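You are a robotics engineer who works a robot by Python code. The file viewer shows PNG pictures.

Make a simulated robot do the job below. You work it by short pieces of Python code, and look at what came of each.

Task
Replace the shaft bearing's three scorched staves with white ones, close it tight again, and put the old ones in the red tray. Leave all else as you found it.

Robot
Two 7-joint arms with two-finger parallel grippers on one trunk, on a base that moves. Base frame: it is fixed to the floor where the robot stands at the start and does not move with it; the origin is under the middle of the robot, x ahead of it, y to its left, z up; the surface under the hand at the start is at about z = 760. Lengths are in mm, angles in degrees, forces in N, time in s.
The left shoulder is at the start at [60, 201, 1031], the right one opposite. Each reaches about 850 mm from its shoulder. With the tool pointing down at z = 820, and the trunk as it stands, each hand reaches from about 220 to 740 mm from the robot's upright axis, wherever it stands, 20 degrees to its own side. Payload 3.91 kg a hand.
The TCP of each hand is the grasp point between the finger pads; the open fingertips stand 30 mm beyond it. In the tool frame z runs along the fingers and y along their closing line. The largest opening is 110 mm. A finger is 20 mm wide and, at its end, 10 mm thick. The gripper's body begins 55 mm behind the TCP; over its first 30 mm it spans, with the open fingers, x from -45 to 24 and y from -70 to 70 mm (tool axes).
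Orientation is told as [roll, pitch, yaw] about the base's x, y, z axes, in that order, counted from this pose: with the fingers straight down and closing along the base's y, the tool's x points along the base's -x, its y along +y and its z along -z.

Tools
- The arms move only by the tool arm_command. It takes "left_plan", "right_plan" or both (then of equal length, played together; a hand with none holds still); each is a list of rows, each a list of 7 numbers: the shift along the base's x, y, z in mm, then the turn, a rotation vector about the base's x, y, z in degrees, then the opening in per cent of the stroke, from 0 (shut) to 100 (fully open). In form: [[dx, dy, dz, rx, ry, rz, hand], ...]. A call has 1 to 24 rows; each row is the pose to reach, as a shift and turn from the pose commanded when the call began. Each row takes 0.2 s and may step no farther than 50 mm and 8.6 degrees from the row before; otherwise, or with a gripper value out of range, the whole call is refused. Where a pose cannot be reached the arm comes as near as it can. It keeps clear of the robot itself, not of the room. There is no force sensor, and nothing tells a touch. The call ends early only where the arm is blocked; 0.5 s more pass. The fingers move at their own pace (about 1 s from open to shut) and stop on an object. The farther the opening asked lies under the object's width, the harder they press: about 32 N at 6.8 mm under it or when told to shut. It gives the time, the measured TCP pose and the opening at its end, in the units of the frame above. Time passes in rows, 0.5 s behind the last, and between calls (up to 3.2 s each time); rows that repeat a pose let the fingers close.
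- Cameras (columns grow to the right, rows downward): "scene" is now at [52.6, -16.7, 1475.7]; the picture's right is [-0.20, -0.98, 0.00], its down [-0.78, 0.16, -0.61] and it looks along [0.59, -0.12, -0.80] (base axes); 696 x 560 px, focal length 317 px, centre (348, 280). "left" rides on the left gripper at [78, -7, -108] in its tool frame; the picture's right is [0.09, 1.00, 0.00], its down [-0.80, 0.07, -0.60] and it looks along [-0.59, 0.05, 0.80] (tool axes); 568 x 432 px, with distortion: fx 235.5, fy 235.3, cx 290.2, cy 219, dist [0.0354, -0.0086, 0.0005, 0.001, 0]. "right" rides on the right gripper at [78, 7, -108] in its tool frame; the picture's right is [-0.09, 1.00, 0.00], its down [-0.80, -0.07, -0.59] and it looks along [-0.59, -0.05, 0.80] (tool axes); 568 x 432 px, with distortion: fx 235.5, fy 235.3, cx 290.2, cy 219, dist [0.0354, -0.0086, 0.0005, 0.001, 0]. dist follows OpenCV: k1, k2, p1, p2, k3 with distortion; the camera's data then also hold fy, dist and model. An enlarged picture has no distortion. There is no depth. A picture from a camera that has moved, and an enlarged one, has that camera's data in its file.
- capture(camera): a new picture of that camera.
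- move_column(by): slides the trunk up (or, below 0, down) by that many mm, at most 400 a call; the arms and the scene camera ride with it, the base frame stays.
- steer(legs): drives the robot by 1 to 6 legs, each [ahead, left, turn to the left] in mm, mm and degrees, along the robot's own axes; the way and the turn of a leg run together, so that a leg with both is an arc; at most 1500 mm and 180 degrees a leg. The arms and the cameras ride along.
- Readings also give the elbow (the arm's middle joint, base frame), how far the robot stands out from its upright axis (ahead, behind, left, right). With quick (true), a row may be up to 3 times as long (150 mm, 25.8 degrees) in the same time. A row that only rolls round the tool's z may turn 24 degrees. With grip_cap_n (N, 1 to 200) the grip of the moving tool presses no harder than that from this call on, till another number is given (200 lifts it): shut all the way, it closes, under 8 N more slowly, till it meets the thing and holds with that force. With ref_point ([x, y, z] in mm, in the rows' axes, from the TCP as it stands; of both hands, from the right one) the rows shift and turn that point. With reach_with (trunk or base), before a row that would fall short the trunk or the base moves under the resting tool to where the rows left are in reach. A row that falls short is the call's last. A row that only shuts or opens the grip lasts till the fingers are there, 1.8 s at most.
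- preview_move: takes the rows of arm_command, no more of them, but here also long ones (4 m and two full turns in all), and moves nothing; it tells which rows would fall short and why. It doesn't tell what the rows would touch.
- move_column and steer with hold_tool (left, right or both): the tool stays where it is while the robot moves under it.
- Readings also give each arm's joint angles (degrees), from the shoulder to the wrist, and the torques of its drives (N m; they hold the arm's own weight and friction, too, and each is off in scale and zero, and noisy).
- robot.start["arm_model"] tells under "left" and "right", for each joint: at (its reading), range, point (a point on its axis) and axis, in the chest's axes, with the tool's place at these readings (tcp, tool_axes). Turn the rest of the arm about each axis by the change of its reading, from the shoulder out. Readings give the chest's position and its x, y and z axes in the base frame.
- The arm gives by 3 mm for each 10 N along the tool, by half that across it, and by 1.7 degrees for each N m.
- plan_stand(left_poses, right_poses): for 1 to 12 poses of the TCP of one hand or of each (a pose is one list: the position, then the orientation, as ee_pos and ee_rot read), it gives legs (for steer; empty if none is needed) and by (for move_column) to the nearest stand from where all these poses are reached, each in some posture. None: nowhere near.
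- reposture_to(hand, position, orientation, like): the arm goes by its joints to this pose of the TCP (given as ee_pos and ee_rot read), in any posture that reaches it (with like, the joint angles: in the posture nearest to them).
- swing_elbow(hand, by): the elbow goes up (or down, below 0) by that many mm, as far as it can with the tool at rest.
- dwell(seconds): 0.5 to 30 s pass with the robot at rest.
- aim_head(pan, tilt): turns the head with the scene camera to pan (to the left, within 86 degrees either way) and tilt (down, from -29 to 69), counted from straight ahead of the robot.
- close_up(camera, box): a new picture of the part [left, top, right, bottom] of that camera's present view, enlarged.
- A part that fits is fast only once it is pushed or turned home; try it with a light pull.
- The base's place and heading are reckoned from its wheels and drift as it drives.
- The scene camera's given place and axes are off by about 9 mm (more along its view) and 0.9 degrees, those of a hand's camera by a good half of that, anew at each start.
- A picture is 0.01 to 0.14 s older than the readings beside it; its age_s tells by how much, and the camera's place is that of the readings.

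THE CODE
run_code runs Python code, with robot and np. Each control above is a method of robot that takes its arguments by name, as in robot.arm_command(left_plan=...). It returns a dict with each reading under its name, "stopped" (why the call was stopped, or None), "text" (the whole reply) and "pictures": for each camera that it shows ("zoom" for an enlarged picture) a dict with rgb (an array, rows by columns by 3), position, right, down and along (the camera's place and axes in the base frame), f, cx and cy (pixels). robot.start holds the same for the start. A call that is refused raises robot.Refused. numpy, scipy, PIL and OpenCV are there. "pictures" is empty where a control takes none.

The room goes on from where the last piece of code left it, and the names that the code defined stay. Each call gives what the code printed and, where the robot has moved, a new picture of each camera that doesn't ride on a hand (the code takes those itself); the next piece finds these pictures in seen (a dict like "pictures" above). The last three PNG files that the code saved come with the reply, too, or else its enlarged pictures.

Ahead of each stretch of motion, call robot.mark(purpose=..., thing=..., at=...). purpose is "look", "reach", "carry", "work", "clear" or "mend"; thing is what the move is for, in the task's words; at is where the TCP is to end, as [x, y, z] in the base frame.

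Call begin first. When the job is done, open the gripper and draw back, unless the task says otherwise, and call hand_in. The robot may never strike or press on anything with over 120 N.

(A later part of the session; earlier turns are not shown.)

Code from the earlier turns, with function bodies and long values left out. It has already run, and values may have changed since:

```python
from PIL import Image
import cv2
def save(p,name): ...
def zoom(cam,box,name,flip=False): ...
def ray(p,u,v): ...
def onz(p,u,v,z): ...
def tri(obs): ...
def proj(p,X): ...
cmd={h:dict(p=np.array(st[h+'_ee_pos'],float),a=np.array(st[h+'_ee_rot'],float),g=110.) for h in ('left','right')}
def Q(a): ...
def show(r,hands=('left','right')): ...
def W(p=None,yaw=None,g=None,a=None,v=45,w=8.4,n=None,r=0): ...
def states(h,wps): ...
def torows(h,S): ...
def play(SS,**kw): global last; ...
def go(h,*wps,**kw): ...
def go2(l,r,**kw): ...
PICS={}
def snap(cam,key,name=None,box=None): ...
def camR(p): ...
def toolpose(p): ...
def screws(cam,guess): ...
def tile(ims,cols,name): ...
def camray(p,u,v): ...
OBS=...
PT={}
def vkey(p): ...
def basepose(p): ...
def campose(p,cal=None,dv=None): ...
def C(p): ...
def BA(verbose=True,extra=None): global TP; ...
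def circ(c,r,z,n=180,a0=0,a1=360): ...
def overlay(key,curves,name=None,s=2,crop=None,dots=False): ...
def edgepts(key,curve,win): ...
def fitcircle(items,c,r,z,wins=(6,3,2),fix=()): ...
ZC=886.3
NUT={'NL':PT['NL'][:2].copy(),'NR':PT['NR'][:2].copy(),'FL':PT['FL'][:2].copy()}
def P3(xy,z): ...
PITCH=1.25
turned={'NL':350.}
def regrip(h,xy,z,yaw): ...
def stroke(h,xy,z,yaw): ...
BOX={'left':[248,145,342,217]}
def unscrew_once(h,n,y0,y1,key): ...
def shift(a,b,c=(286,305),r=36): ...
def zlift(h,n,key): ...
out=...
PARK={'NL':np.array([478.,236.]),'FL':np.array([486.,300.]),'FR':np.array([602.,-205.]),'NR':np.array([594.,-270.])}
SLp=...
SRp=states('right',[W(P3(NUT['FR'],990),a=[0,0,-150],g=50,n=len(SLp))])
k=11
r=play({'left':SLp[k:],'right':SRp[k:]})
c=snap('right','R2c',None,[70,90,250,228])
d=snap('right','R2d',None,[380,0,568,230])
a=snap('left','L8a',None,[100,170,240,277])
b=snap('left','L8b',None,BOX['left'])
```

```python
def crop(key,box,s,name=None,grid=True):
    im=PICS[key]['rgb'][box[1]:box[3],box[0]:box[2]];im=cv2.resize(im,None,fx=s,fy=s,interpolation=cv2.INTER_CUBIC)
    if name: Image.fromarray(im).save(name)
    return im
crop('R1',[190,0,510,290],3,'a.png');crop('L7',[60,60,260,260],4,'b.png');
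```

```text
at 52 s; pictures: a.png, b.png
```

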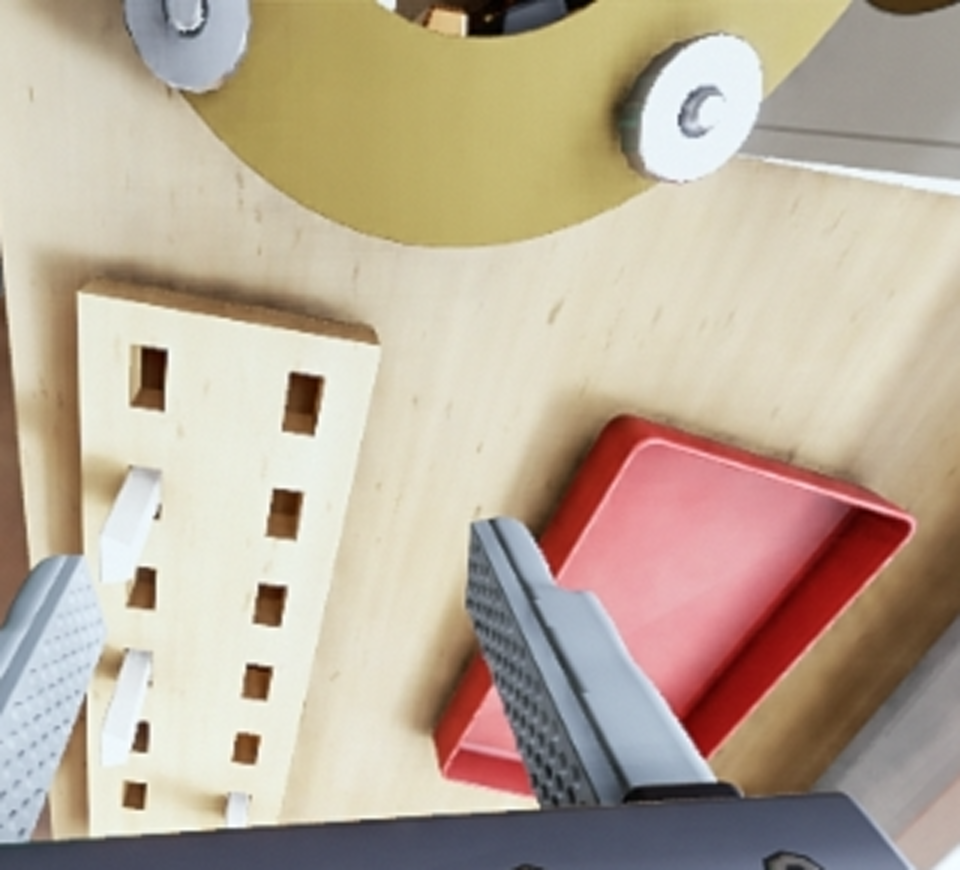

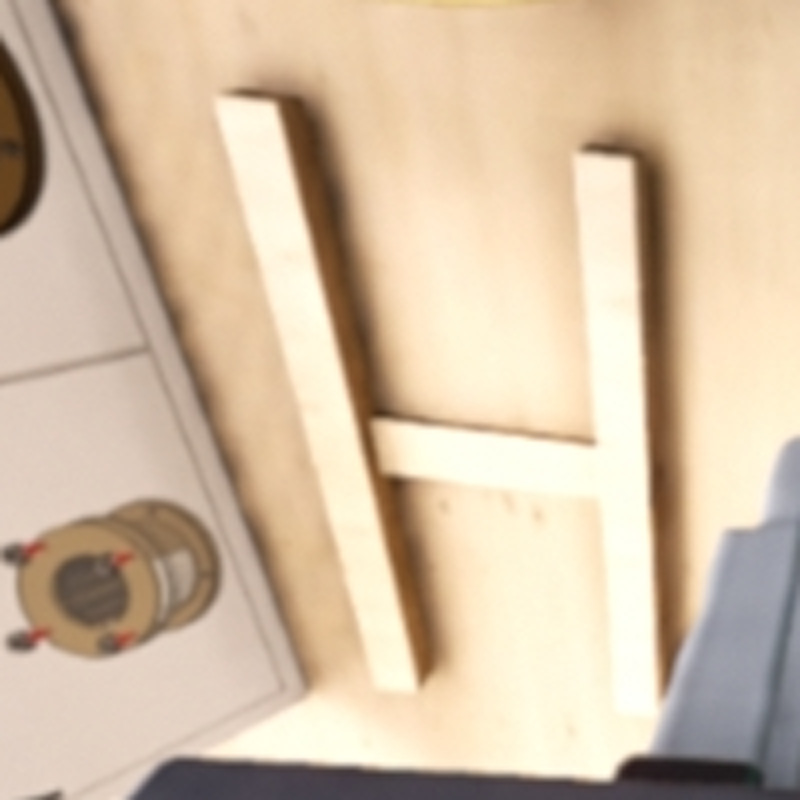

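```python
def cp(key,box,s,u,v): return (key,box[0]+u/s,box[1]+v/s)
r1=lambda u,v:cp('R1',[190,0],3,u,v); l7=lambda u,v:cp('L7',[60,60],4,u,v)
OBS['FR']=[('R2a',224,171),('zS',470,105),r1(699,108)]
OBS['FL'].append(('R2b',232,199))
OBS['NL'].append(('L3',429/1.5,370/1.5))
OBS['h7'].append(r1(149,378));OBS['f7'].append(r1(303,403))
OBS['f3']=[('zS3',409,330),('zR2',233,194),r1(246,748)]
OBS['h2']=[('zS3',520,411),('zR2',148,113),r1(135,796)]
OBS['rack_nl']=[('zS3',63,481),('zR2',541,86),r1(78,292)]
OBS['rack_fl']=[('zS3',45,317),('zR2',513,230),r1(381,346)]
OBS['Hnnr']+=[('L8a',389,247),l7(636,156)]
OBS['Hnfr']=[('zS2',537,381),('zL2',136,104),('L8a',378,293),l7(575,154)]
OBS['Hfnr']=[('zL2',103,221),l7(278,99)];OBS['Hffr']=[('zL2',99,240),l7(218,97)]
OBS['Hfnl']=[('zS2',140,270),('zL2',432,281),l7(418,690)];OBS['Hffl']=[('zS2',148,244),('zL2',423,301),l7(373,690)]
OBS['Hnfl']=[('zS2',93,398),l7(615,711)]
OBS['sheet_bl']=[('zS2',140,206),('zL2',421,334),l7(307,693)]
BA()
def onvert(key,u,v,xy):
    o,d=ray(C(key),u,v);t=((xy-o[:2])@d[:2])/(d[:2]@d[:2]);return o+d*t
print('bar foot',onvert('L8a',407,211,PT['Hnnr'][:2]),onvert('zS2',533,424,PT['Hnnr'][:2]))
```

```text
cost 33.42703212760726 206
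left [-7.29 -2.33  6.13 -0.02  0.14 -0.01] +- [0.55 0.22 1.22 0.12 0.07 0.04]
right [-3.08  3.48  8.21 -0.17  0.09  0.38] +- [0.57 0.24 1.21 0.13 0.08 0.04]
scene [-8.26  4.01 -2.71  0.09  0.43 -0.31] +- [2.04 3.08 1.85 0.23 0.14 0.1 ]
tool [ 23.26 -64.01  45.84  25.14   9.47  -9.56  29.25   0.49]
NL [495.34  96.16 898.26] +- [0.39 0.36 1.33]
NR [481.02 -31.3  898.63] +- [0.47 0.5  1.38]
FL [623.52  81.95 898.62] +- [0.6  0.49 1.39]
bolt [461.78  35.63 778.97] +- [0.92 0.63 2.09]
Hnnr [564.92 167.79 773.04] +- [0.87 0.46 1.79]
h7 [ 444.69 -143.59  797.02] +- [0.67 0.74 1.81]
f7 [ 514.   -152.32  797.43] +- [0.79 0.79 1.96]
h1 [ 404.69 -472.07  795.47] +- [3.15 5.38 7.77]
f1 [ 468.44 -474.06  805.55] +- [ 6.15  8.09 11.46]
FR [609.3  -45.78 900.05] +- [0.58 0.47 1.56]
f3 [ 486.73 -370.3   797.56] +- [1.3  1.69 2.88]
h2 [ 411.   -417.25  796.66] +- [1.15 1.94 3.  ]
rack_nl [ 418.81 -110.26  796.39] +- [0.82 0.72 2.13]
rack_fl [ 546.43 -125.28  798.75] +- [1.28 0.81 2.65]
Hnfr [578.2  166.23 774.43] +- [1.09 0.48 1.89]
Hfnr [645.33 153.95 785.75] +- [ 6.8   1.01 10.24]
Hffr [660.48 153.13 783.58] +- [ 7.9   1.02 11.2 ]
Hfnl [683.61 354.24 770.1 ] +- [3.73 2.75 4.81]
Hffl [698.44 352.05 771.69] +- [4.27 2.94 5.24]
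Hnfl [610.32 366.89 769.21] +- [2.42 2.34 3.71]
sheet_bl [736.69 365.35 758.37] +- [5.13 3.39 5.87]
[('NR', 'L1', 1.19), ('FL', 'zR', 0.87), ('Hnnr', 'zS2', 1.26), ('Hnnr', 'zL2', 0.69), ('Hnnr', 'L2', 1.45), ('Hnnr', 'L7', 2.11), ('h7', 'L2', 0.84), ('f7', 'L2', 0.87), ('f7', 'R1', 0.77), ('FR', 'zS', 1.0), ('FR', 'R1', 1.19), ('h2', 'R1', 0.75), ('rack_fl', 'zR2', 1.44), ('rack_fl', 'R1', 0.89), ('Hnfr', 'zS2', 1.46), ('Hnfr', 'L7', 0.83), ('Hfnr', 'L7', 1.09), ('Hfnl', 'zL2', 0.61), ('Hffl', 'L7', 1.24)]
bar foot [564.89 167.68 759.28] [563.67 171.38 759.09]
at 52 s; pictures: none, as the robot has not moved
```

```python
ZT=759.5
for n in ('NL','NR','FL','FR'): NUT[n]=PT[n][:2].copy()
cen=np.mean(list(NUT.values()),0);print(cen)
cmd['right']['p']+=np.array([1,2,.3])
robot.mark(purpose='carry',thing='near-left nut down on the table (right hand reaches for the far-right nut)',at=[478,236,790.5])
r=go2([W(P3(PARK['NL'],800),v=20),W(P3(PARK['NL'],790.5),v=5)],[W(P3(NUT['FR'],940),g=44,yaw=-148,v=25),W(P3(NUT['FR'],919),v=11)]);show(r)
uv=proj(C(snap('right','R3')),[P3(NUT['FR'],895)])[0];print(uv)
BOX['right']=[int(uv[0]-47),int(uv[1]-41),int(uv[0]+47),int(uv[1]+31)]
snap('right','R3a',None,BOX['right']);b=snap('left','L9',None,BOX['left'])
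tile([overlay('R3a',[circ(NUT['FR'],15,898.5),circ(NUT['FR'],15,ZC)],s=1),b['rgb']],2,'a.png')
```

```text
[552.29  25.26]
t 53.2 stopped None
left pos [476.2, 235.8, 793.6] rot [-0.1, 0.1, 10.3] w 28.1 | cmd [478.  236.  790.5] [ 0.  0. 10.] 
   q [-5.5, 46.2, -15.7, 100.2, -15.4, 33.7, 17.7] tq [-4.58, -15.54, 0.34, -2.83, -0.09, -0.35, -0.04]
right pos [607.3, -46.1, 918.4] rot [-0.1, -0.5, -147.9] w 43.7 | cmd [609.3  -45.78 919.  ] [   0.    0. -148.] 
   q [-27.1, 61.4, -20.5, 55.6, -1.7, 70.7, 164.6] tq [-4.65, -23.87, -0.62, -6.13, -0.23, -0.08, -0.03]
[283.33 194.2 ]
at 53 s; pictures: scene, a.png
```

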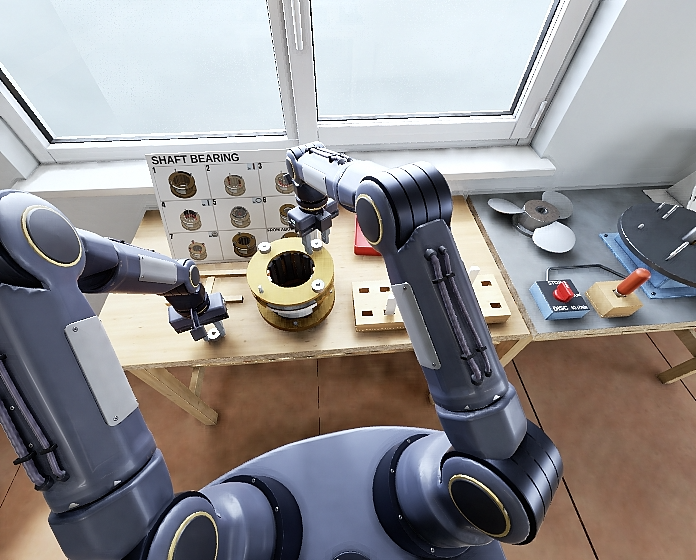

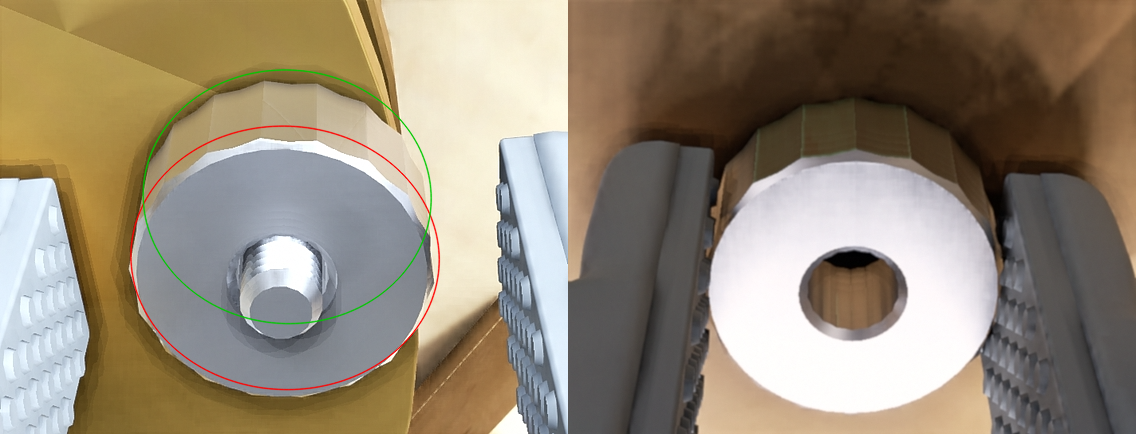

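```python
NUT['FR']=np.array([608.8,-46.0])
robot.mark(purpose='clear',thing='let go of the near-left nut (right hand grips the far-right nut)',at=[490,245,900])
r=go2([W(g=46)],[W(P3(NUT['FR'],919),g=0)]);show(r)
snap('left','L10',None,BOX['left'])
r=go('left',W(P3(PARK['NL'],830),v=25,r=20),W([490,245,900],yaw=-15,v=30));snap('left','L11')
def unscrew(h,n,y0,y1,first=True,maxn=6):
    out=[]
    for k in range(maxn):
        key='%s_%d'%(n,int(turned.get(n,0)))
        if k==0 and first:
            turned[n]=0;a=snap(h,key+'a',None,BOX[h])['rgb'];turned[n]+=y1-cmd[h]['a'][2]
            r=stroke(h,NUT[n],919+PITCH*turned[n]/360+1,y1);show(r,[h]);b=snap(h,key+'b',None,BOX[h])['rgb']
        else: a,b=unscrew_once(h,n,y0,y1,key)
        out+=[a[130:420,130:440],b[130:420,130:440]];dz=zlift(h,n,key);print('dz',round(dz,2))
        if (dz>2 and turned[n]>1000) or turned[n]>1700: break
    tile(out,4,'a.png')
robot.mark(purpose='work',thing='unscrew the far-right nut',at=list(P3(NUT['FR'],928)))
unscrew('right','FR',-148,209,maxn=2)
```

```text
t 54.2 stopped None
left pos [477.1, 237.1, 791.5] rot [-0.2, 0.1, 9.8] w 46.0 | cmd [478.  236.  790.5] [ 0.  0. 10.] 
   q [-5.2, 46.5, -15.6, 100.2, -15.5, 33.4, 17.2] tq [-5.57, -17.69, 0.57, -2.56, 0.01, -0.05, -0.03]
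right pos [606.9, -46.6, 918.8] rot [0.0, -0.2, -148.0] w 28.8 | cmd [608.8 -46.  919. ] [   0.    0. -148.] 
   q [-27.1, 61.0, -20.4, 56.0, -1.6, 70.4, 164.5] tq [-4.99, -24.2, -0.06, -6.61, -0.04, -0.53, -0.08]
t 59.2 stopped None
right pos [607.9, -46.8, 919.9] rot [-0.1, -0.3, -150.5] w 28.5 | cmd [608.8  -46.   921.24] [  0.   0. 209.] 
   q [-0.8, 65.4, 41.4, 55.7, -55.6, 83.4, -169.6] tq [-4.85, -27.31, 4.91, -5.53, -0.54, -0.26, -0.06]
dz -0.28
FR 714.0 w0 28.7
t 67.0 stopped None
right pos [606.7, -47.0, 922.1] rot [-0.1, -0.1, -151.1] w 28.7 | cmd [608.8  -46.   923.98] [  0.   0. 209.] 
   q [-1.0, 65.1, 41.0, 55.8, -55.3, 83.1, -169.2] tq [-5.47, -28.53, 5.61, -5.02, -0.2, 0.21, -0.09]
dz 0.53
at 67 s; pictures: scene, a.png
```

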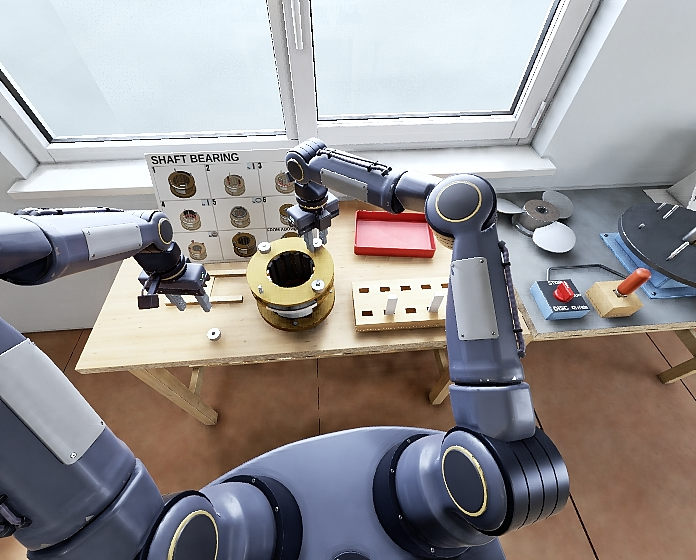

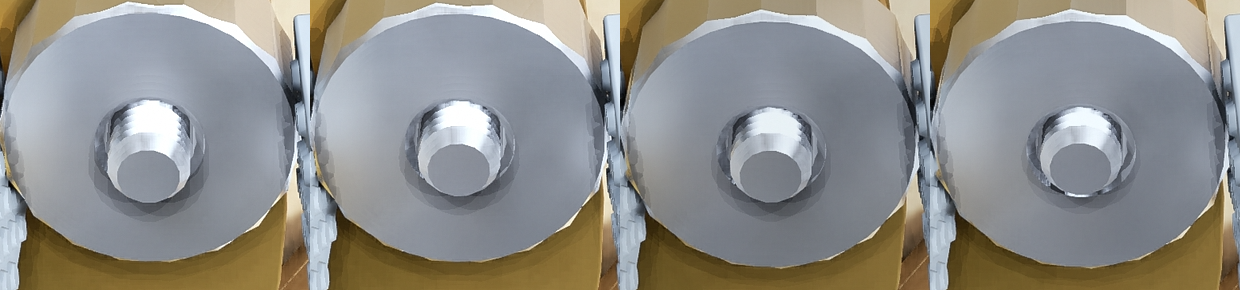

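```python
unscrew('right','FR',-148,209,first=False,maxn=3)
```

```text
FR 1071.0 w0 28.7
t 75.0 stopped None
right pos [608.0, -46.2, 923.7] rot [-0.2, 0.1, -150.9] w 28.7 | cmd [608.8  -46.   925.22] [  0.   0. 209.] 
   q [-0.9, 65.0, 41.3, 55.9, -55.4, 83.0, -169.3] tq [-4.61, -28.61, 5.06, -3.9, -0.19, 1.02, -0.07]
dz 0.86
FR 1428.0 w0 28.6
t 82.8 stopped None
right pos [608.4, -46.8, 923.3] rot [-0.1, -0.3, -151.2] w 28.6 | cmd [608.8  -46.   926.46] [  0.   0. 209.] 
   q [-1.1, 65.3, 41.2, 55.3, -55.4, 83.6, -169.3] tq [-5.71, -30.66, 5.93, -5.65, -0.3, 0.31, -0.09]
dz -0.35
FR 1785.0 w0 28.6
t 90.6 stopped None
right pos [607.4, -47.2, 926.5] rot [0.2, -0.1, -150.8] w 27.7 | cmd [608.8 -46.  927.7] [  0.   0. 209.] 
   q [-1.0, 65.2, 42.1, 55.3, -56.1, 84.2, -169.3] tq [-5.32, -25.15, 4.56, -3.72, -0.16, 0.05, -0.03]
dz 1.54
at 91 s; pictures: scene, a.png
```

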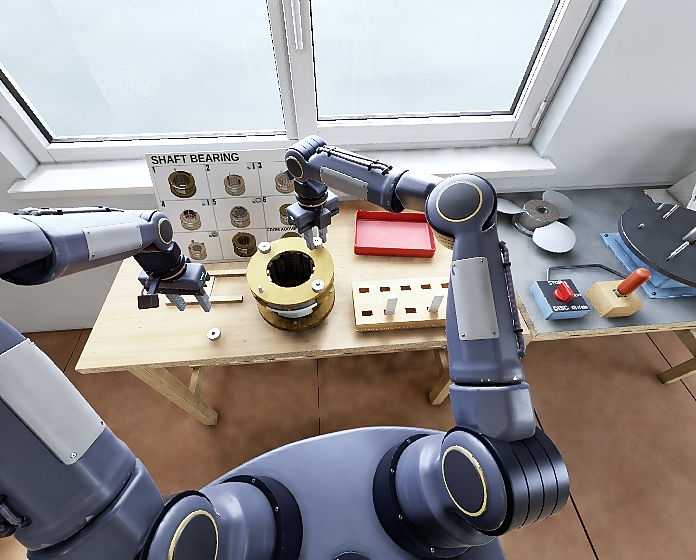

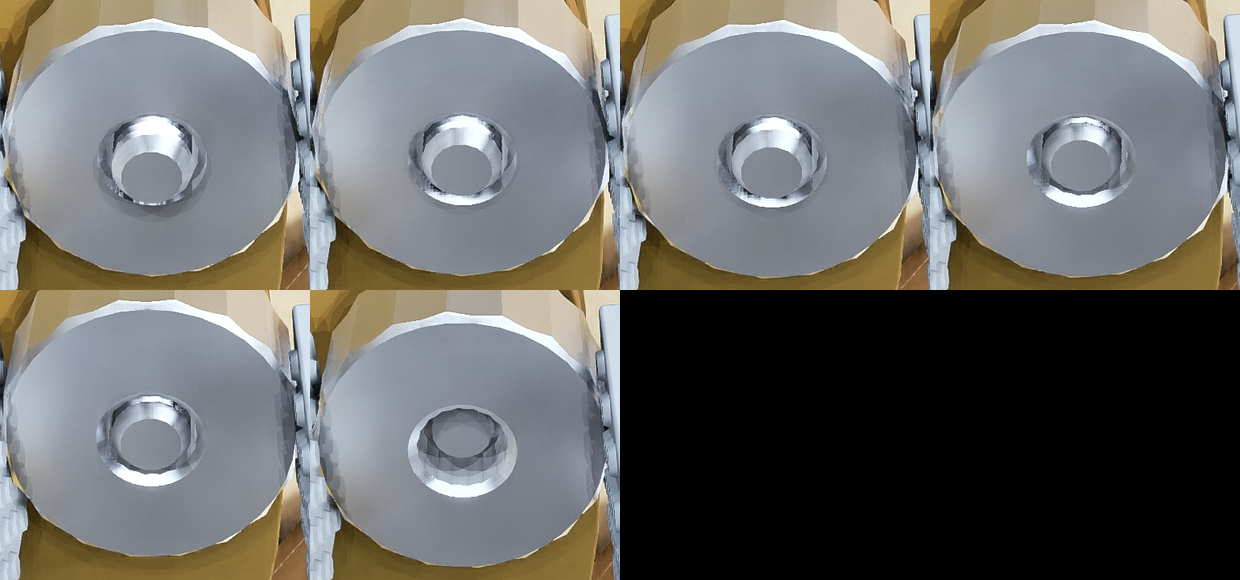

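```python
robot.mark(purpose='carry',thing='far-right nut to the table (left hand reaches for the far-left nut)',at=list(P3(PARK['FR'],791)))
SRp=states('right',[W(P3(NUT['FR'],942),v=8),W(P3(NUT['FR'],965),yaw=196,v=20,r=12),W([603,-180,950],yaw=110,r=40),W(P3(PARK['FR'],830),yaw=35)])
SLp=states('left',[W([530,215,985],yaw=-80,r=50),W(P3(NUT['FL'],985),yaw=-203,g=48)])
print(len(SLp),len(SRp))
r=play({'left':SLp,'right':SRp});show(r)
p=snap('left','L12');uv=proj(C(p),[P3(NUT['FL'],898)])[0]
snap('left','L12a',None,[uv[0]-60,uv[1]-46,uv[0]+60,uv[1]+46]);snap('right','R4')
tile([overlay('L12a',[circ(NUT['FL'],15,898.5),circ(NUT['FL'],15,ZC)],s=1),PICS['L12']['rgb'],PICS['R4']['rgb']],2,'a.png')
```

```text
23 23
t 96.3 stopped None
left pos [622.8, 82.4, 987.1] rot [-0.4, -0.5, 157.1] w 47.1 | cmd [623.52  81.95 985.  ] [   0.    0. -203.] 
   q [-4.1, 59.9, 33.9, 47.2, -47.2, 89.6, -172.3] tq [-6.84, -22.98, 3.92, -3.32, 0.01, -0.17, 0.01]
right pos [601.5, -206.9, 830.1] rot [0.2, 0.1, 35.3] w 27.6 | cmd [ 602. -205.  830.] [ 0.  0. 35.] 
   q [8.0, 57.2, 14.1, 68.5, -37.3, 60.7, -15.1] tq [-4.78, -24.18, 2.87, -4.77, -0.22, 0.03, -0.07]
at 96 s; pictures: scene, a.png
```

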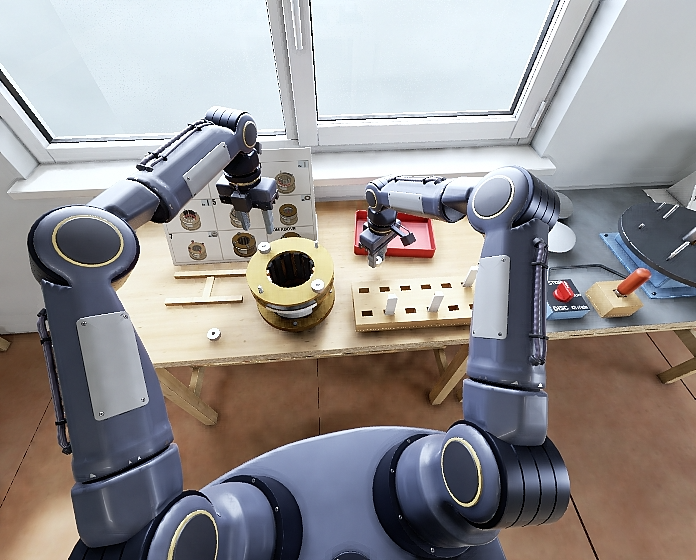

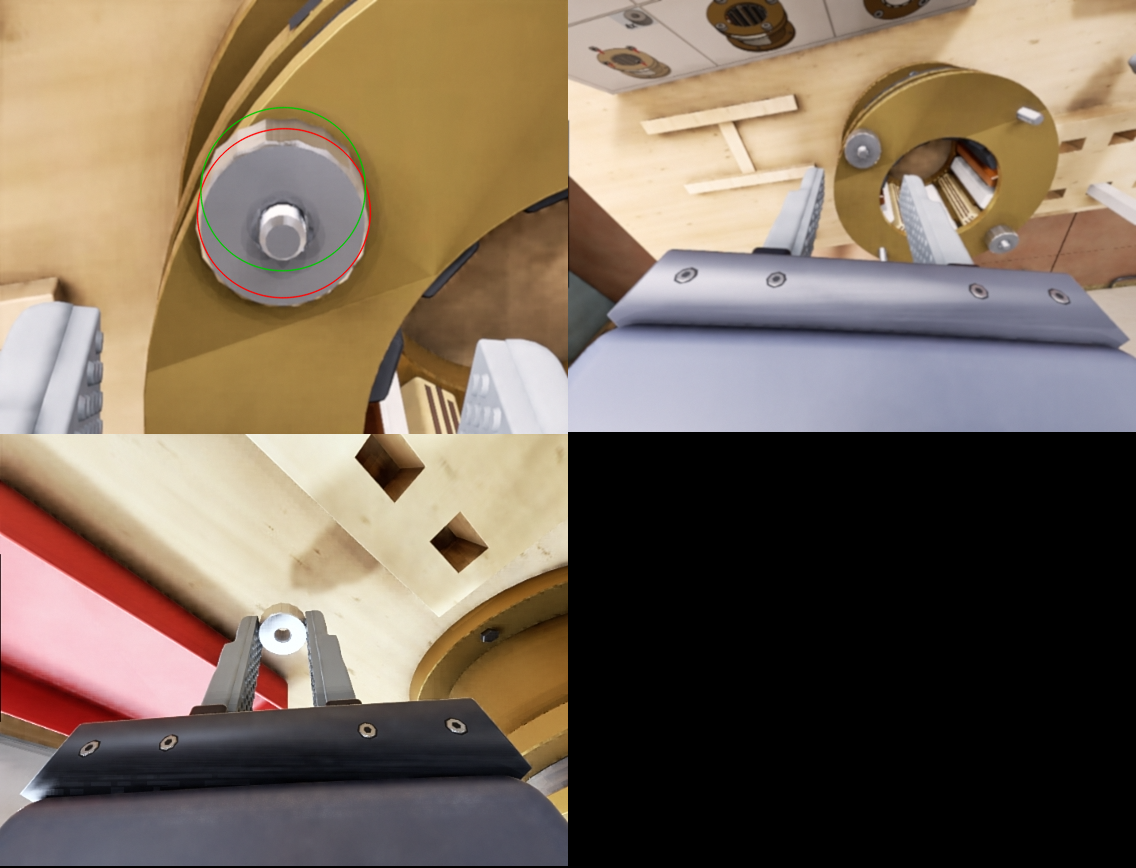

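```python
a=snap('left','L12b',None,[415,80,509,152]);b=snap('left','L12c',None,[385,205,479,277]);c=snap('left','L12d',None,[60,80,270,240])
d=snap('right','R4a',None,[400,0,568,220])
tile([x['rgb'] for x in (a,b,c,d)],2,'a.png')
```

```text
at 96 s; pictures: a.png
```

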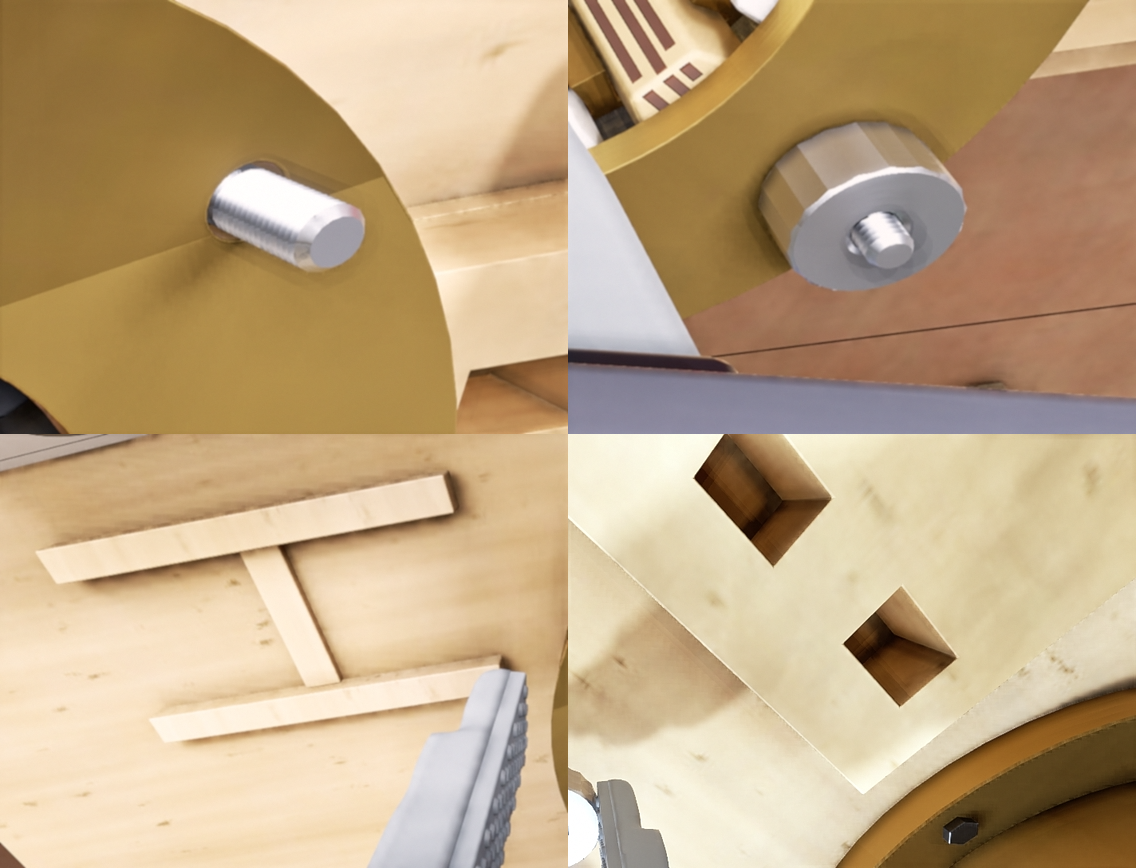

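```python
OBS['sNL']=[('L2b',268,157),('L3',429/1.5,410/1.5),('L4',286,318),('L5',288,314),('L6',287,311.5),('R2c',78,791-434),('L2a',42,374)]
OBS['sFR']=[('R2a',224,189),('R3a',280,313),('L12b',338,241)]
OBS['sFL']=[('R2b',776-568,207),('L12a',283,242)]
OBS['sNR']=[('L2a',468,371),('L12c',891-568,252)]
OBS['FL'].append(('L12a',282,222));OBS['NR'].append(('L12c',878-568,229));OBS['FR'].append(('R3a',281,268))
OBS['Hffl'].append(('L12d',36,552-434));OBS['Hfnl'].append(('L12d',57,584-434));OBS['Hffr'].append(('L12d',443,474-434));OBS['Hfnr'].append(('L12d',452,513-434));OBS['Hnfl'].append(('L12d',149,719-434))
OBS['Hnnl']=[('L12d',166,743-434),('zS2',85,426)]
OBS['rack_fl'].append(('R4a',865-568,794-434));OBS['f7'].append(('R4a',900.5-568,649-434))
def ext(pt):
    r=[]
    for n in ('NL','NR','FL','FR'): r+=list((pt['s'+n][:2]-pt[n][:2])/.15)+[(pt[n][2]-pt['NL'][2])/.3,(pt['s'+n][2]-pt['sNL'][2])/.3]
    for n in ('Hnfr','Hfnr','Hffr','Hfnl','Hffl','Hnfl','Hnnl'): r.append((pt[n][2]-pt['Hnnr'][2])/.3)
    for n in ('f7','h1','f1','f3','h2','rack_nl','rack_fl'): r.append((pt[n][2]-pt['h7'][2])/.3)
    return r
BA(extra=ext)
```

```text
cost 56.88350121493982 299
left [-7.12 -2.39  5.84 -0.01  0.16 -0.02] +- [0.41 0.19 1.17 0.1  0.06 0.04]
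right [-2.88  3.49  7.93 -0.18  0.1   0.37] +- [0.43 0.21 1.16 0.11 0.07 0.04]
scene [-8.52  3.49 -3.04  0.05  0.45 -0.26] +- [1.78 2.81 1.64 0.2  0.12 0.08]
tool [ 23.3  -64.17  45.98  25.22   9.51  -9.57  29.28   0.61]
NL [495.22  96.3  898.81] +- [0.28 0.26 1.17]
NR [480.78 -31.11 899.15] +- [0.36 0.35 1.18]
FL [623.47  82.14 898.8 ] +- [0.37 0.31 1.19]
bolt [461.64  35.84 779.26] +- [0.89 0.6  1.99]
Hnnr [564.2  167.95 774.13] +- [0.57 0.42 1.41]
h7 [ 444.54 -143.51  797.2 ] +- [0.62 0.64 1.36]
f7 [ 514.03 -152.33  797.22] +- [0.52 0.54 1.37]
h1 [ 403.67 -470.86  797.19] +- [1.11 1.34 1.39]
f1 [ 472.77 -479.83  797.2 ] +- [1.19 1.42 1.39]
FR [608.83 -45.65 898.7 ] +- [0.36 0.32 1.19]
f3 [ 486.68 -370.46  797.2 ] +- [0.92 1.05 1.39]
h2 [ 410.61 -416.92  797.18] +- [0.94 1.13 1.39]
rack_nl [ 418.52 -110.07  797.17] +- [0.73 0.68 1.39]
rack_fl [ 547.21 -125.48  797.2 ] +- [0.57 0.61 1.38]
Hnfr [578.43 166.29 774.2 ] +- [0.63 0.44 1.43]
Hfnr [652.44 155.64 774.24] +- [0.72 0.63 1.43]
Hffr [667.39 153.7  774.1 ] +- [0.67 0.57 1.43]
Hfnl [680.82 352.63 774.09] +- [0.79 0.84 1.43]
Hffl [696.32 350.97 774.15] +- [0.81 0.84 1.43]
Hnfl [607.23 364.34 774.09] +- [0.78 0.91 1.43]
sheet_bl [735.35 364.75 760.05] +- [4.76 3.07 5.4 ]
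sNL [495.19  96.38 905.84] +- [0.27 0.25 1.17]
sFR [608.72 -45.72 906.13] +- [0.36 0.32 1.19]
sFL [623.33  82.09 905.87] +- [0.38 0.32 1.19]
sNR [480.79 -30.99 905.45] +- [0.38 0.36 1.19]
Hnnl [591.6  366.01 774.12] +- [0.83 0.95 1.43]
[('NR', 'L1', 1.34), ('FL', 'zS', 0.62), ('FL', 'zR', 0.86), ('Hnnr', 'zS2', 1.4), ('Hnnr', 'zL2', 0.71), ('Hnnr', 'L2', 2.01), ('Hnnr', 'L7', 1.76), ('h7', 'zS3', 0.63), ('h7', 'L2', 1.22), ('f7', 'L2', 1.45), ('f7', 'R1', 0.72), ('f1', 'zR2', 0.87), ('FR', 'zS', 2.28), ('h2', 'R1', 0.9), ('rack_fl', 'zR2', 2.21), ('rack_fl', 'R1', 0.66), ('Hnfr', 'zS2', 1.31), ('Hnfr', 'L7', 0.97), ('Hfnr', 'zL2', 1.41), ('Hfnr', 'L7', 1.25), ('Hfnr', 'L12d', 1.07), ('Hffr', 'L7', 0.98), ('Hfnl', 'L7', 0.65), ('Hfnl', 'L12d', 0.72), ('Hffl', 'L7', 1.37), ('Hnfl', 'L7', 1.28), ('sNR', 'L2a', 0.88)]
at 96 s; pictures: none, as the robot has not moved
```

```python
for n in ('NL','NR','FL','FR'): NUT[n]=PT['s'+n][:2].copy()
cen=np.mean(list(NUT.values()),0);print(cen)
robot.mark(purpose='carry',thing='far-right nut down on the table (left hand reaches for the far-left nut)',at=list(P3(PARK['FR'],791)))
r=go2([W(P3(NUT['FL'],940),g=44,yaw=-198,v=25),W(P3(NUT['FL'],919),v=11)],[W(P3(PARK['FR'],800),v=18),W(P3(PARK['FR'],791),v=5)]);show(r)
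snap('right','R5',None,BOX['right'])
robot.mark(purpose='clear',thing='let go of the far-right nut (left hand grips the far-left nut)',at=[585,-215,940])
r=go2([W(g=0)],[W(g=46)]);show(r)
snap('right','R6',None,BOX['right'])
r=go('right',W(P3(PARK['FR'],840),v=25,r=20),W([580,-215,940],yaw=0,v=35));snap('right','R7')
robot.mark(purpose='work',thing='unscrew the far-left nut',at=list(P3(NUT['FL'],928)))
unscrew('left','FL',-198,159,maxn=5)
tile([PICS[k]['rgb'] for k in ('R5','R6','R7')],2,'b.png')
```

```text
[552.01  25.44]
t 98.3 stopped None
left pos [622.8, 82.7, 921.4] rot [-0.3, -0.1, 162.0] w 44.1 | cmd [623.33  82.09 919.  ] [   0.    0. -198.] 
   q [-1.4, 62.7, 31.7, 53.7, -47.9, 80.5, -165.2] tq [-7.36, -23.18, 4.2, -3.49, 0.02, -0.01, -0.02]
right pos [599.8, -206.6, 792.5] rot [0.2, 0.1, 35.3] w 27.6 | cmd [ 602. -205.  791.] [ 0.  0. 35.] 
   q [8.6, 61.1, 12.9, 68.0, -38.1, 57.0, -14.8] tq [-4.11, -21.12, 2.08, -3.98, -0.27, -0.1, -0.05]
t 99.3 stopped None
left pos [623.0, 82.7, 921.1] rot [-0.3, -0.2, 162.0] w 28.4 | cmd [623.33  82.09 919.  ] [   0.    0. -198.] 
   q [-0.8, 63.1, 33.5, 53.6, -49.5, 81.2, -164.7] tq [-8.01, -23.03, 4.57, -3.11, 0.29, -0.18, -0.02]
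right pos [601.2, -206.7, 791.1] rot [0.2, 0.1, 35.3] w 45.5 | cmd [ 602. -205.  791.] [ 0.  0. 35.] 
   q [8.6, 61.3, 12.8, 68.0, -38.2, 56.8, -14.7] tq [-4.81, -24.8, 2.73, -4.45, -0.22, -0.03, -0.05]
t 104.4 stopped None
left pos [621.7, 80.8, 921.8] rot [0.1, -0.5, 159.5] w 28.3 | cmd [623.33  82.09 921.24] [  0.   0. 159.] 
   q [-26.9, 62.6, -29.9, 52.9, 6.8, 72.6, 168.3] tq [-7.85, -22.73, -1.15, -5.29, 0.27, -1.01, 0.0]
dz 1.73
FL 714.0 w0 28.4
t 112.1 stopped None
left pos [624.3, 82.8, 921.3] rot [-0.1, 0.0, 159.3] w 28.4 | cmd [623.33  82.09 923.98] [  0.   0. 159.] 
   q [-26.8, 62.3, -29.4, 53.1, 6.4, 72.2, 168.2] tq [-8.2, -27.12, -1.78, -6.41, -0.08, -0.41, 0.02]
dz 0.92
FL 1071.0 w0 28.8
t 120.0 stopped None
left pos [622.3, 81.9, 922.6] rot [-0.1, -0.2, 159.1] w 28.8 | cmd [623.33  82.09 925.22] [  0.   0. 159.] 
   q [-26.2, 62.0, -27.8, 53.1, 4.8, 72.2, 169.0] tq [-9.2, -26.74, -1.18, -6.78, 0.18, -0.45, 0.02]
dz 0.45
FL 1428.0 w0 28.8
t 128.1 stopped None
left pos [624.9, 82.0, 924.2] rot [-0.2, -0.3, 158.9] w 28.8 | cmd [623.33  82.09 926.46] [  0.   0. 159.] 
   q [-26.5, 62.0, -28.5, 52.9, 5.2, 72.6, 168.6] tq [-9.34, -28.63, -1.17, -7.07, 0.01, -0.41, 0.05]
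dz -0.27
FL 1785.0 w0 29.2
t 135.8 stopped None
left pos [624.3, 81.5, 927.9] rot [0.0, -0.2, 159.1] w 29.0 | cmd [623.33  82.09 927.7 ] [  0.   0. 159.] 
   q [-26.2, 61.7, -27.7, 52.5, 4.8, 73.1, 168.8] tq [-7.32, -22.99, -0.94, -4.59, -0.14, -0.1, -0.01]
dz 2.65
at 136 s; pictures: scene, a.png, b.png
```

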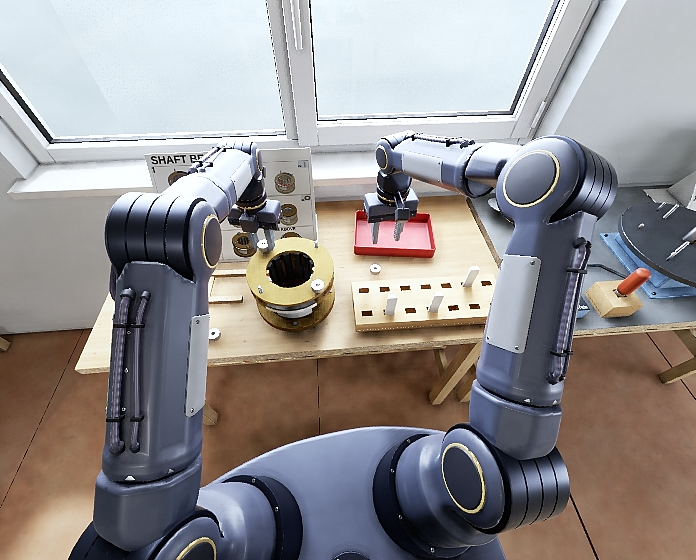

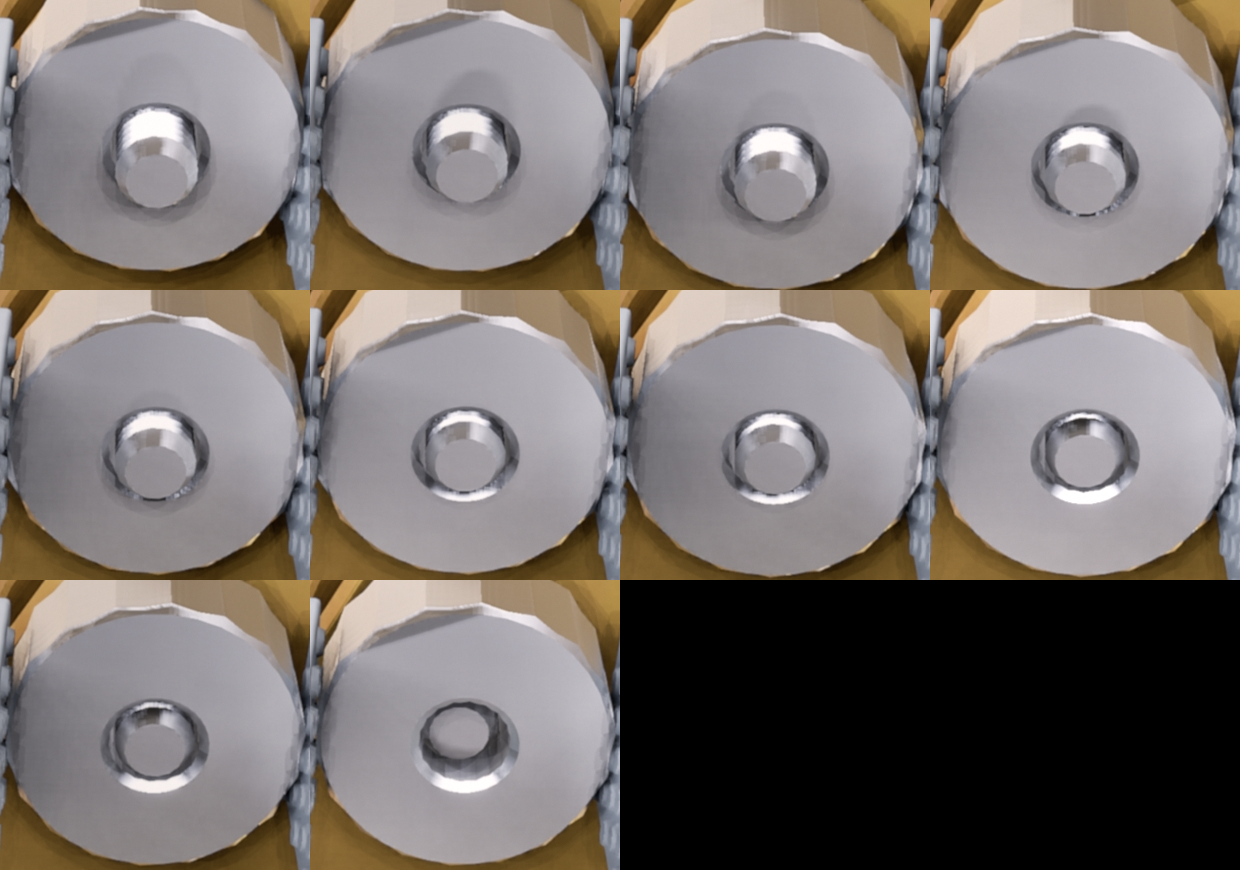

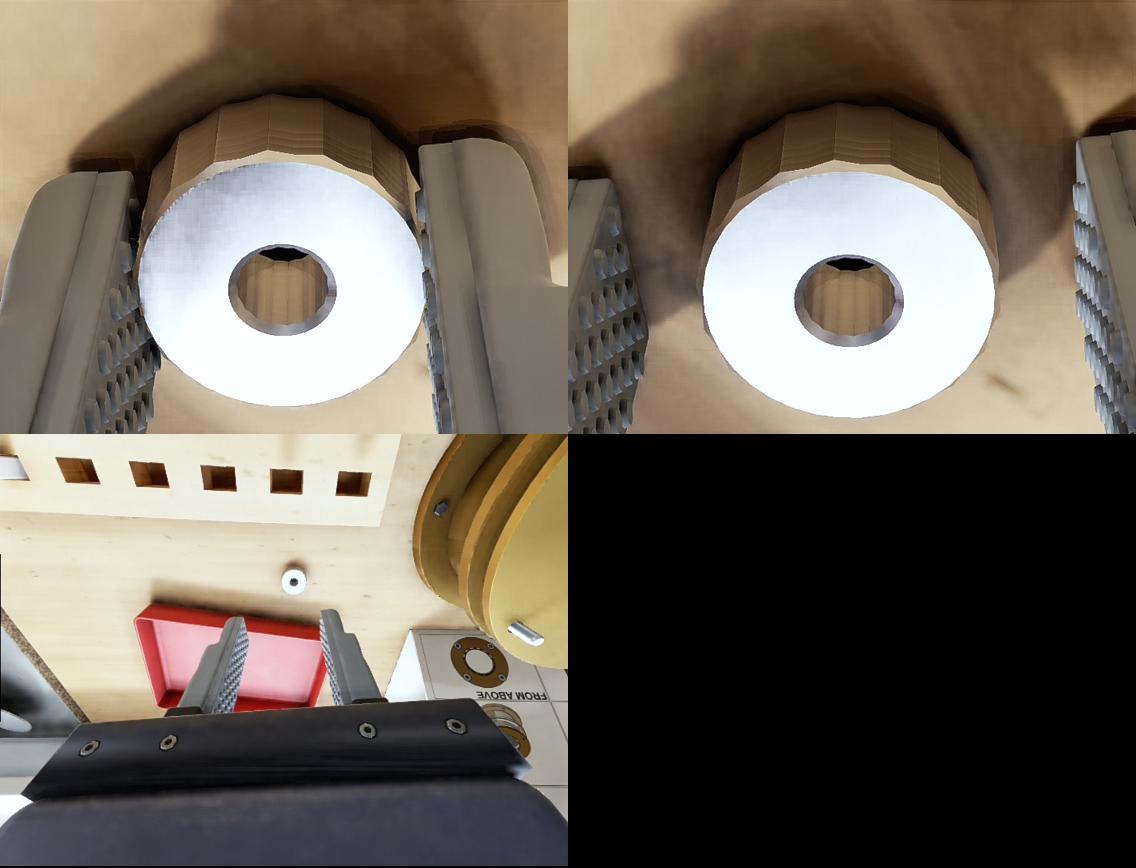

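```python
ZT=760.5
zz=snap('right','R7a',None,[400,180,568,300])
robot.mark(purpose='carry',thing='far-left nut to the table (right hand reaches for the near-right nut)',at=list(P3(PARK['FL'],792)))
SLp=states('left',[W(P3(NUT['FL'],942),v=8),W(P3(NUT['FL'],965),yaw=147,v=20,r=12),W([500,280,950],yaw=65,r=50),W(P3(PARK['FL'],830),yaw=10)])
SRp=states('right',[W([540,-150,985],yaw=-55,r=50),W(P3(NUT['NR'],980),yaw=-148,g=46)])
print(len(SLp),len(SRp))
r=play({'left':SLp,'right':SRp});show(r)
p=snap('right','R8');uv=proj(C(p),[P3(NUT['NR'],898)])[0]
snap('right','R8a',None,[uv[0]-60,uv[1]-46,uv[0]+60,uv[1]+46]);snap('left','L13')
tile([overlay('R8a',[circ(NUT['NR'],15,898.8),circ(NUT['NR'],2.8,905.9)],s=1),PICS['R8']['rgb'],PICS['L13']['rgb'],zz['rgb'][::-1,::-1]],2,'a.png')
```

```text
20 18
t 141.0 stopped None
left pos [486.4, 300.8, 829.2] rot [0.0, -0.1, 10.2] w 29.0 | cmd [486. 300. 830.] [ 0.  0. 10.] 
   q [10.3, 39.3, -2.7, 96.2, -26.7, 43.2, 17.4] tq [-5.36, -18.11, 1.95, -3.39, -0.05, -0.02, 0.01]
right pos [479.1, -32.4, 979.9] rot [0.0, -0.2, -148.0] w 45.5 | cmd [480.79 -30.99 980.  ] [   0.    0. -148.] 
   q [-42.4, 40.6, -23.8, 85.8, -3.6, 64.2, 172.6] tq [-3.08, -17.16, -0.5, -5.79, -0.27, -0.15, -0.06]
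at 141 s; pictures: scene, a.png
```

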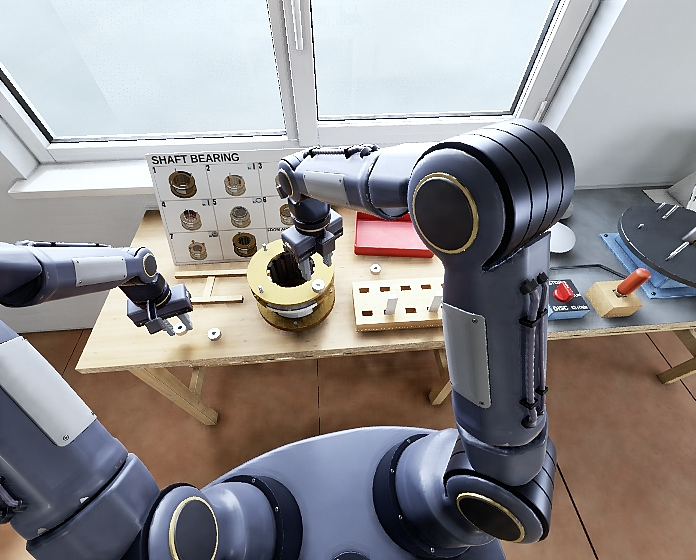

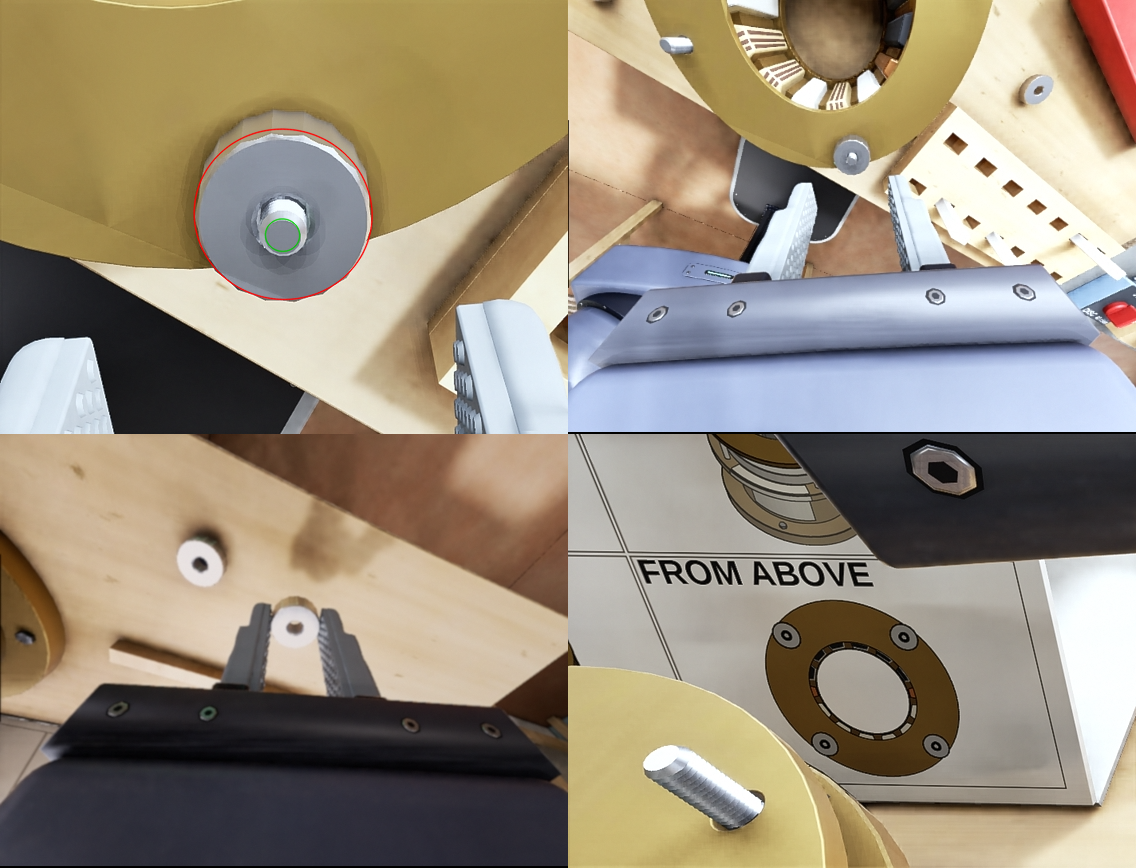

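```python
snap('right','R8b',None,[140,0,360,140]);snap('right','R8c',None,[340,60,568,290])
robot.mark(purpose='carry',thing='far-left nut down on the table (right hand reaches for the near-right nut)',at=list(P3(PARK['FL'],792)))
r=go2([W(P3(PARK['FL'],801),v=18),W(P3(PARK['FL'],792),v=5)],[W(P3(NUT['NR'],940),g=44,yaw=-141,v=25),W(P3(NUT['NR'],919.5),v=11)]);show(r)
snap('left','L14',None,BOX['left'])
robot.mark(purpose='clear',thing='let go of the far-left nut (right hand grips the near-right nut)',at=[500,270,940])
r=go2([W(g=44)],[W(g=0)]);show(r)
snap('left','L15',None,BOX['left'])
r=go('left',W(P3(PARK['FL'],840),v=25,r=20),W([500,275,940],yaw=0,v=35));snap('left','L16')
robot.mark(purpose='work',thing='unscrew the near-right nut',at=list(P3(NUT['NR'],928)))
unscrew('right','NR',-141,216,maxn=5)
tile([PICS[k]['rgb'] for k in ('L14','L15','L16','R8b')],2,'b.png')
```

```text
t 142.4 stopped None
left pos [485.2, 301.5, 792.7] rot [-0.1, 0.0, 10.2] w 29.0 | cmd [486. 300. 792.] [ 0.  0. 10.] 
   q [11.1, 44.0, -3.8, 95.9, -27.8, 38.5, 18.3] tq [-5.51, -17.09, 1.79, -3.11, -0.03, -0.26, 0.0]
right pos [479.0, -32.9, 918.5] rot [0.1, 0.1, -140.8] w 43.5 | cmd [480.79 -30.99 919.5 ] [   0.    0. -141.] 
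   q [-43.6, 46.7, -28.4, 90.3, 2.0, 54.2, 161.3] tq [-3.36, -17.88, -0.8, -5.68, -0.27, 0.06, -0.03]
t 144.0 stopped None
left pos [486.1, 301.3, 792.6] rot [0.0, 0.0, 9.8] w 44.0 | cmd [486. 300. 792.] [ 0.  0. 10.] 
   q [11.2, 44.2, -3.6, 95.8, -27.9, 38.5, 17.9] tq [-5.62, -18.64, 1.52, -3.13, -0.07, -0.04, -0.03]
right pos [479.1, -32.4, 919.7] rot [0.1, 0.0, -140.8] w 28.4 | cmd [480.79 -30.99 919.5 ] [   0.    0. -141.] 
   q [-43.5, 46.7, -28.5, 90.1, 2.0, 54.4, 161.3] tq [-3.03, -15.7, 0.04, -4.24, -0.1, 0.57, -0.14]
t 149.0 stopped None
right pos [478.8, -31.8, 921.4] rot [-0.1, 0.0, -144.1] w 28.4 | cmd [480.79 -30.99 921.24] [  0.   0. 216.] 
   q [4.9, 52.9, 46.7, 89.9, -55.5, 73.9, -155.7] tq [-3.84, -19.55, 5.4, -3.52, -0.05, 0.27, -0.09]
dz 1.19
NR 714.0 w0 28.7
t 157.4 stopped None
right pos [480.6, -31.8, 921.1] rot [-0.2, -0.2, -144.0] w 28.7 | cmd [480.79 -30.99 923.98] [  0.   0. 216.] 
   q [5.4, 53.3, 47.4, 90.0, -56.0, 74.2, -155.5] tq [-3.75, -23.67, 6.51, -4.06, -0.21, 0.99, -0.06]
dz -0.77
NR 1071.0 w0 28.3
t 165.4 stopped None
right pos [481.2, -30.9, 922.4] rot [0.1, 0.2, -144.3] w 27.1 | cmd [480.79 -30.99 925.22] [  0.   0. 216.] 
   q [5.2, 53.1, 47.4, 89.9, -56.2, 74.1, -155.1] tq [-3.97, -21.62, 6.27, -2.46, 0.44, 1.47, -0.11]
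dz -0.21
NR 1428.0 w0 27.1
t 173.5 stopped None
right pos [479.8, -33.1, 923.7] rot [-0.1, -0.2, -143.6] w 27.1 | cmd [480.79 -30.99 926.46] [  0.   0. 216.] 
   q [5.0, 52.8, 47.0, 89.9, -55.6, 74.3, -155.9] tq [-4.05, -23.5, 6.97, -4.6, -0.26, 0.34, -0.07]
dz -0.19
NR 1785.0 w0 28.8
t 181.4 stopped None
right pos [479.4, -32.5, 928.0] rot [0.2, -0.2, -143.8] w 27.3 | cmd [480.79 -30.99 927.7 ] [  0.   0. 216.] 
   q [5.2, 53.0, 48.1, 89.4, -56.0, 75.4, -155.6] tq [-3.92, -19.33, 4.94, -2.87, 0.02, 0.23, -0.05]
dz 2.38
at 181 s; pictures: scene, a.png, b.png
```

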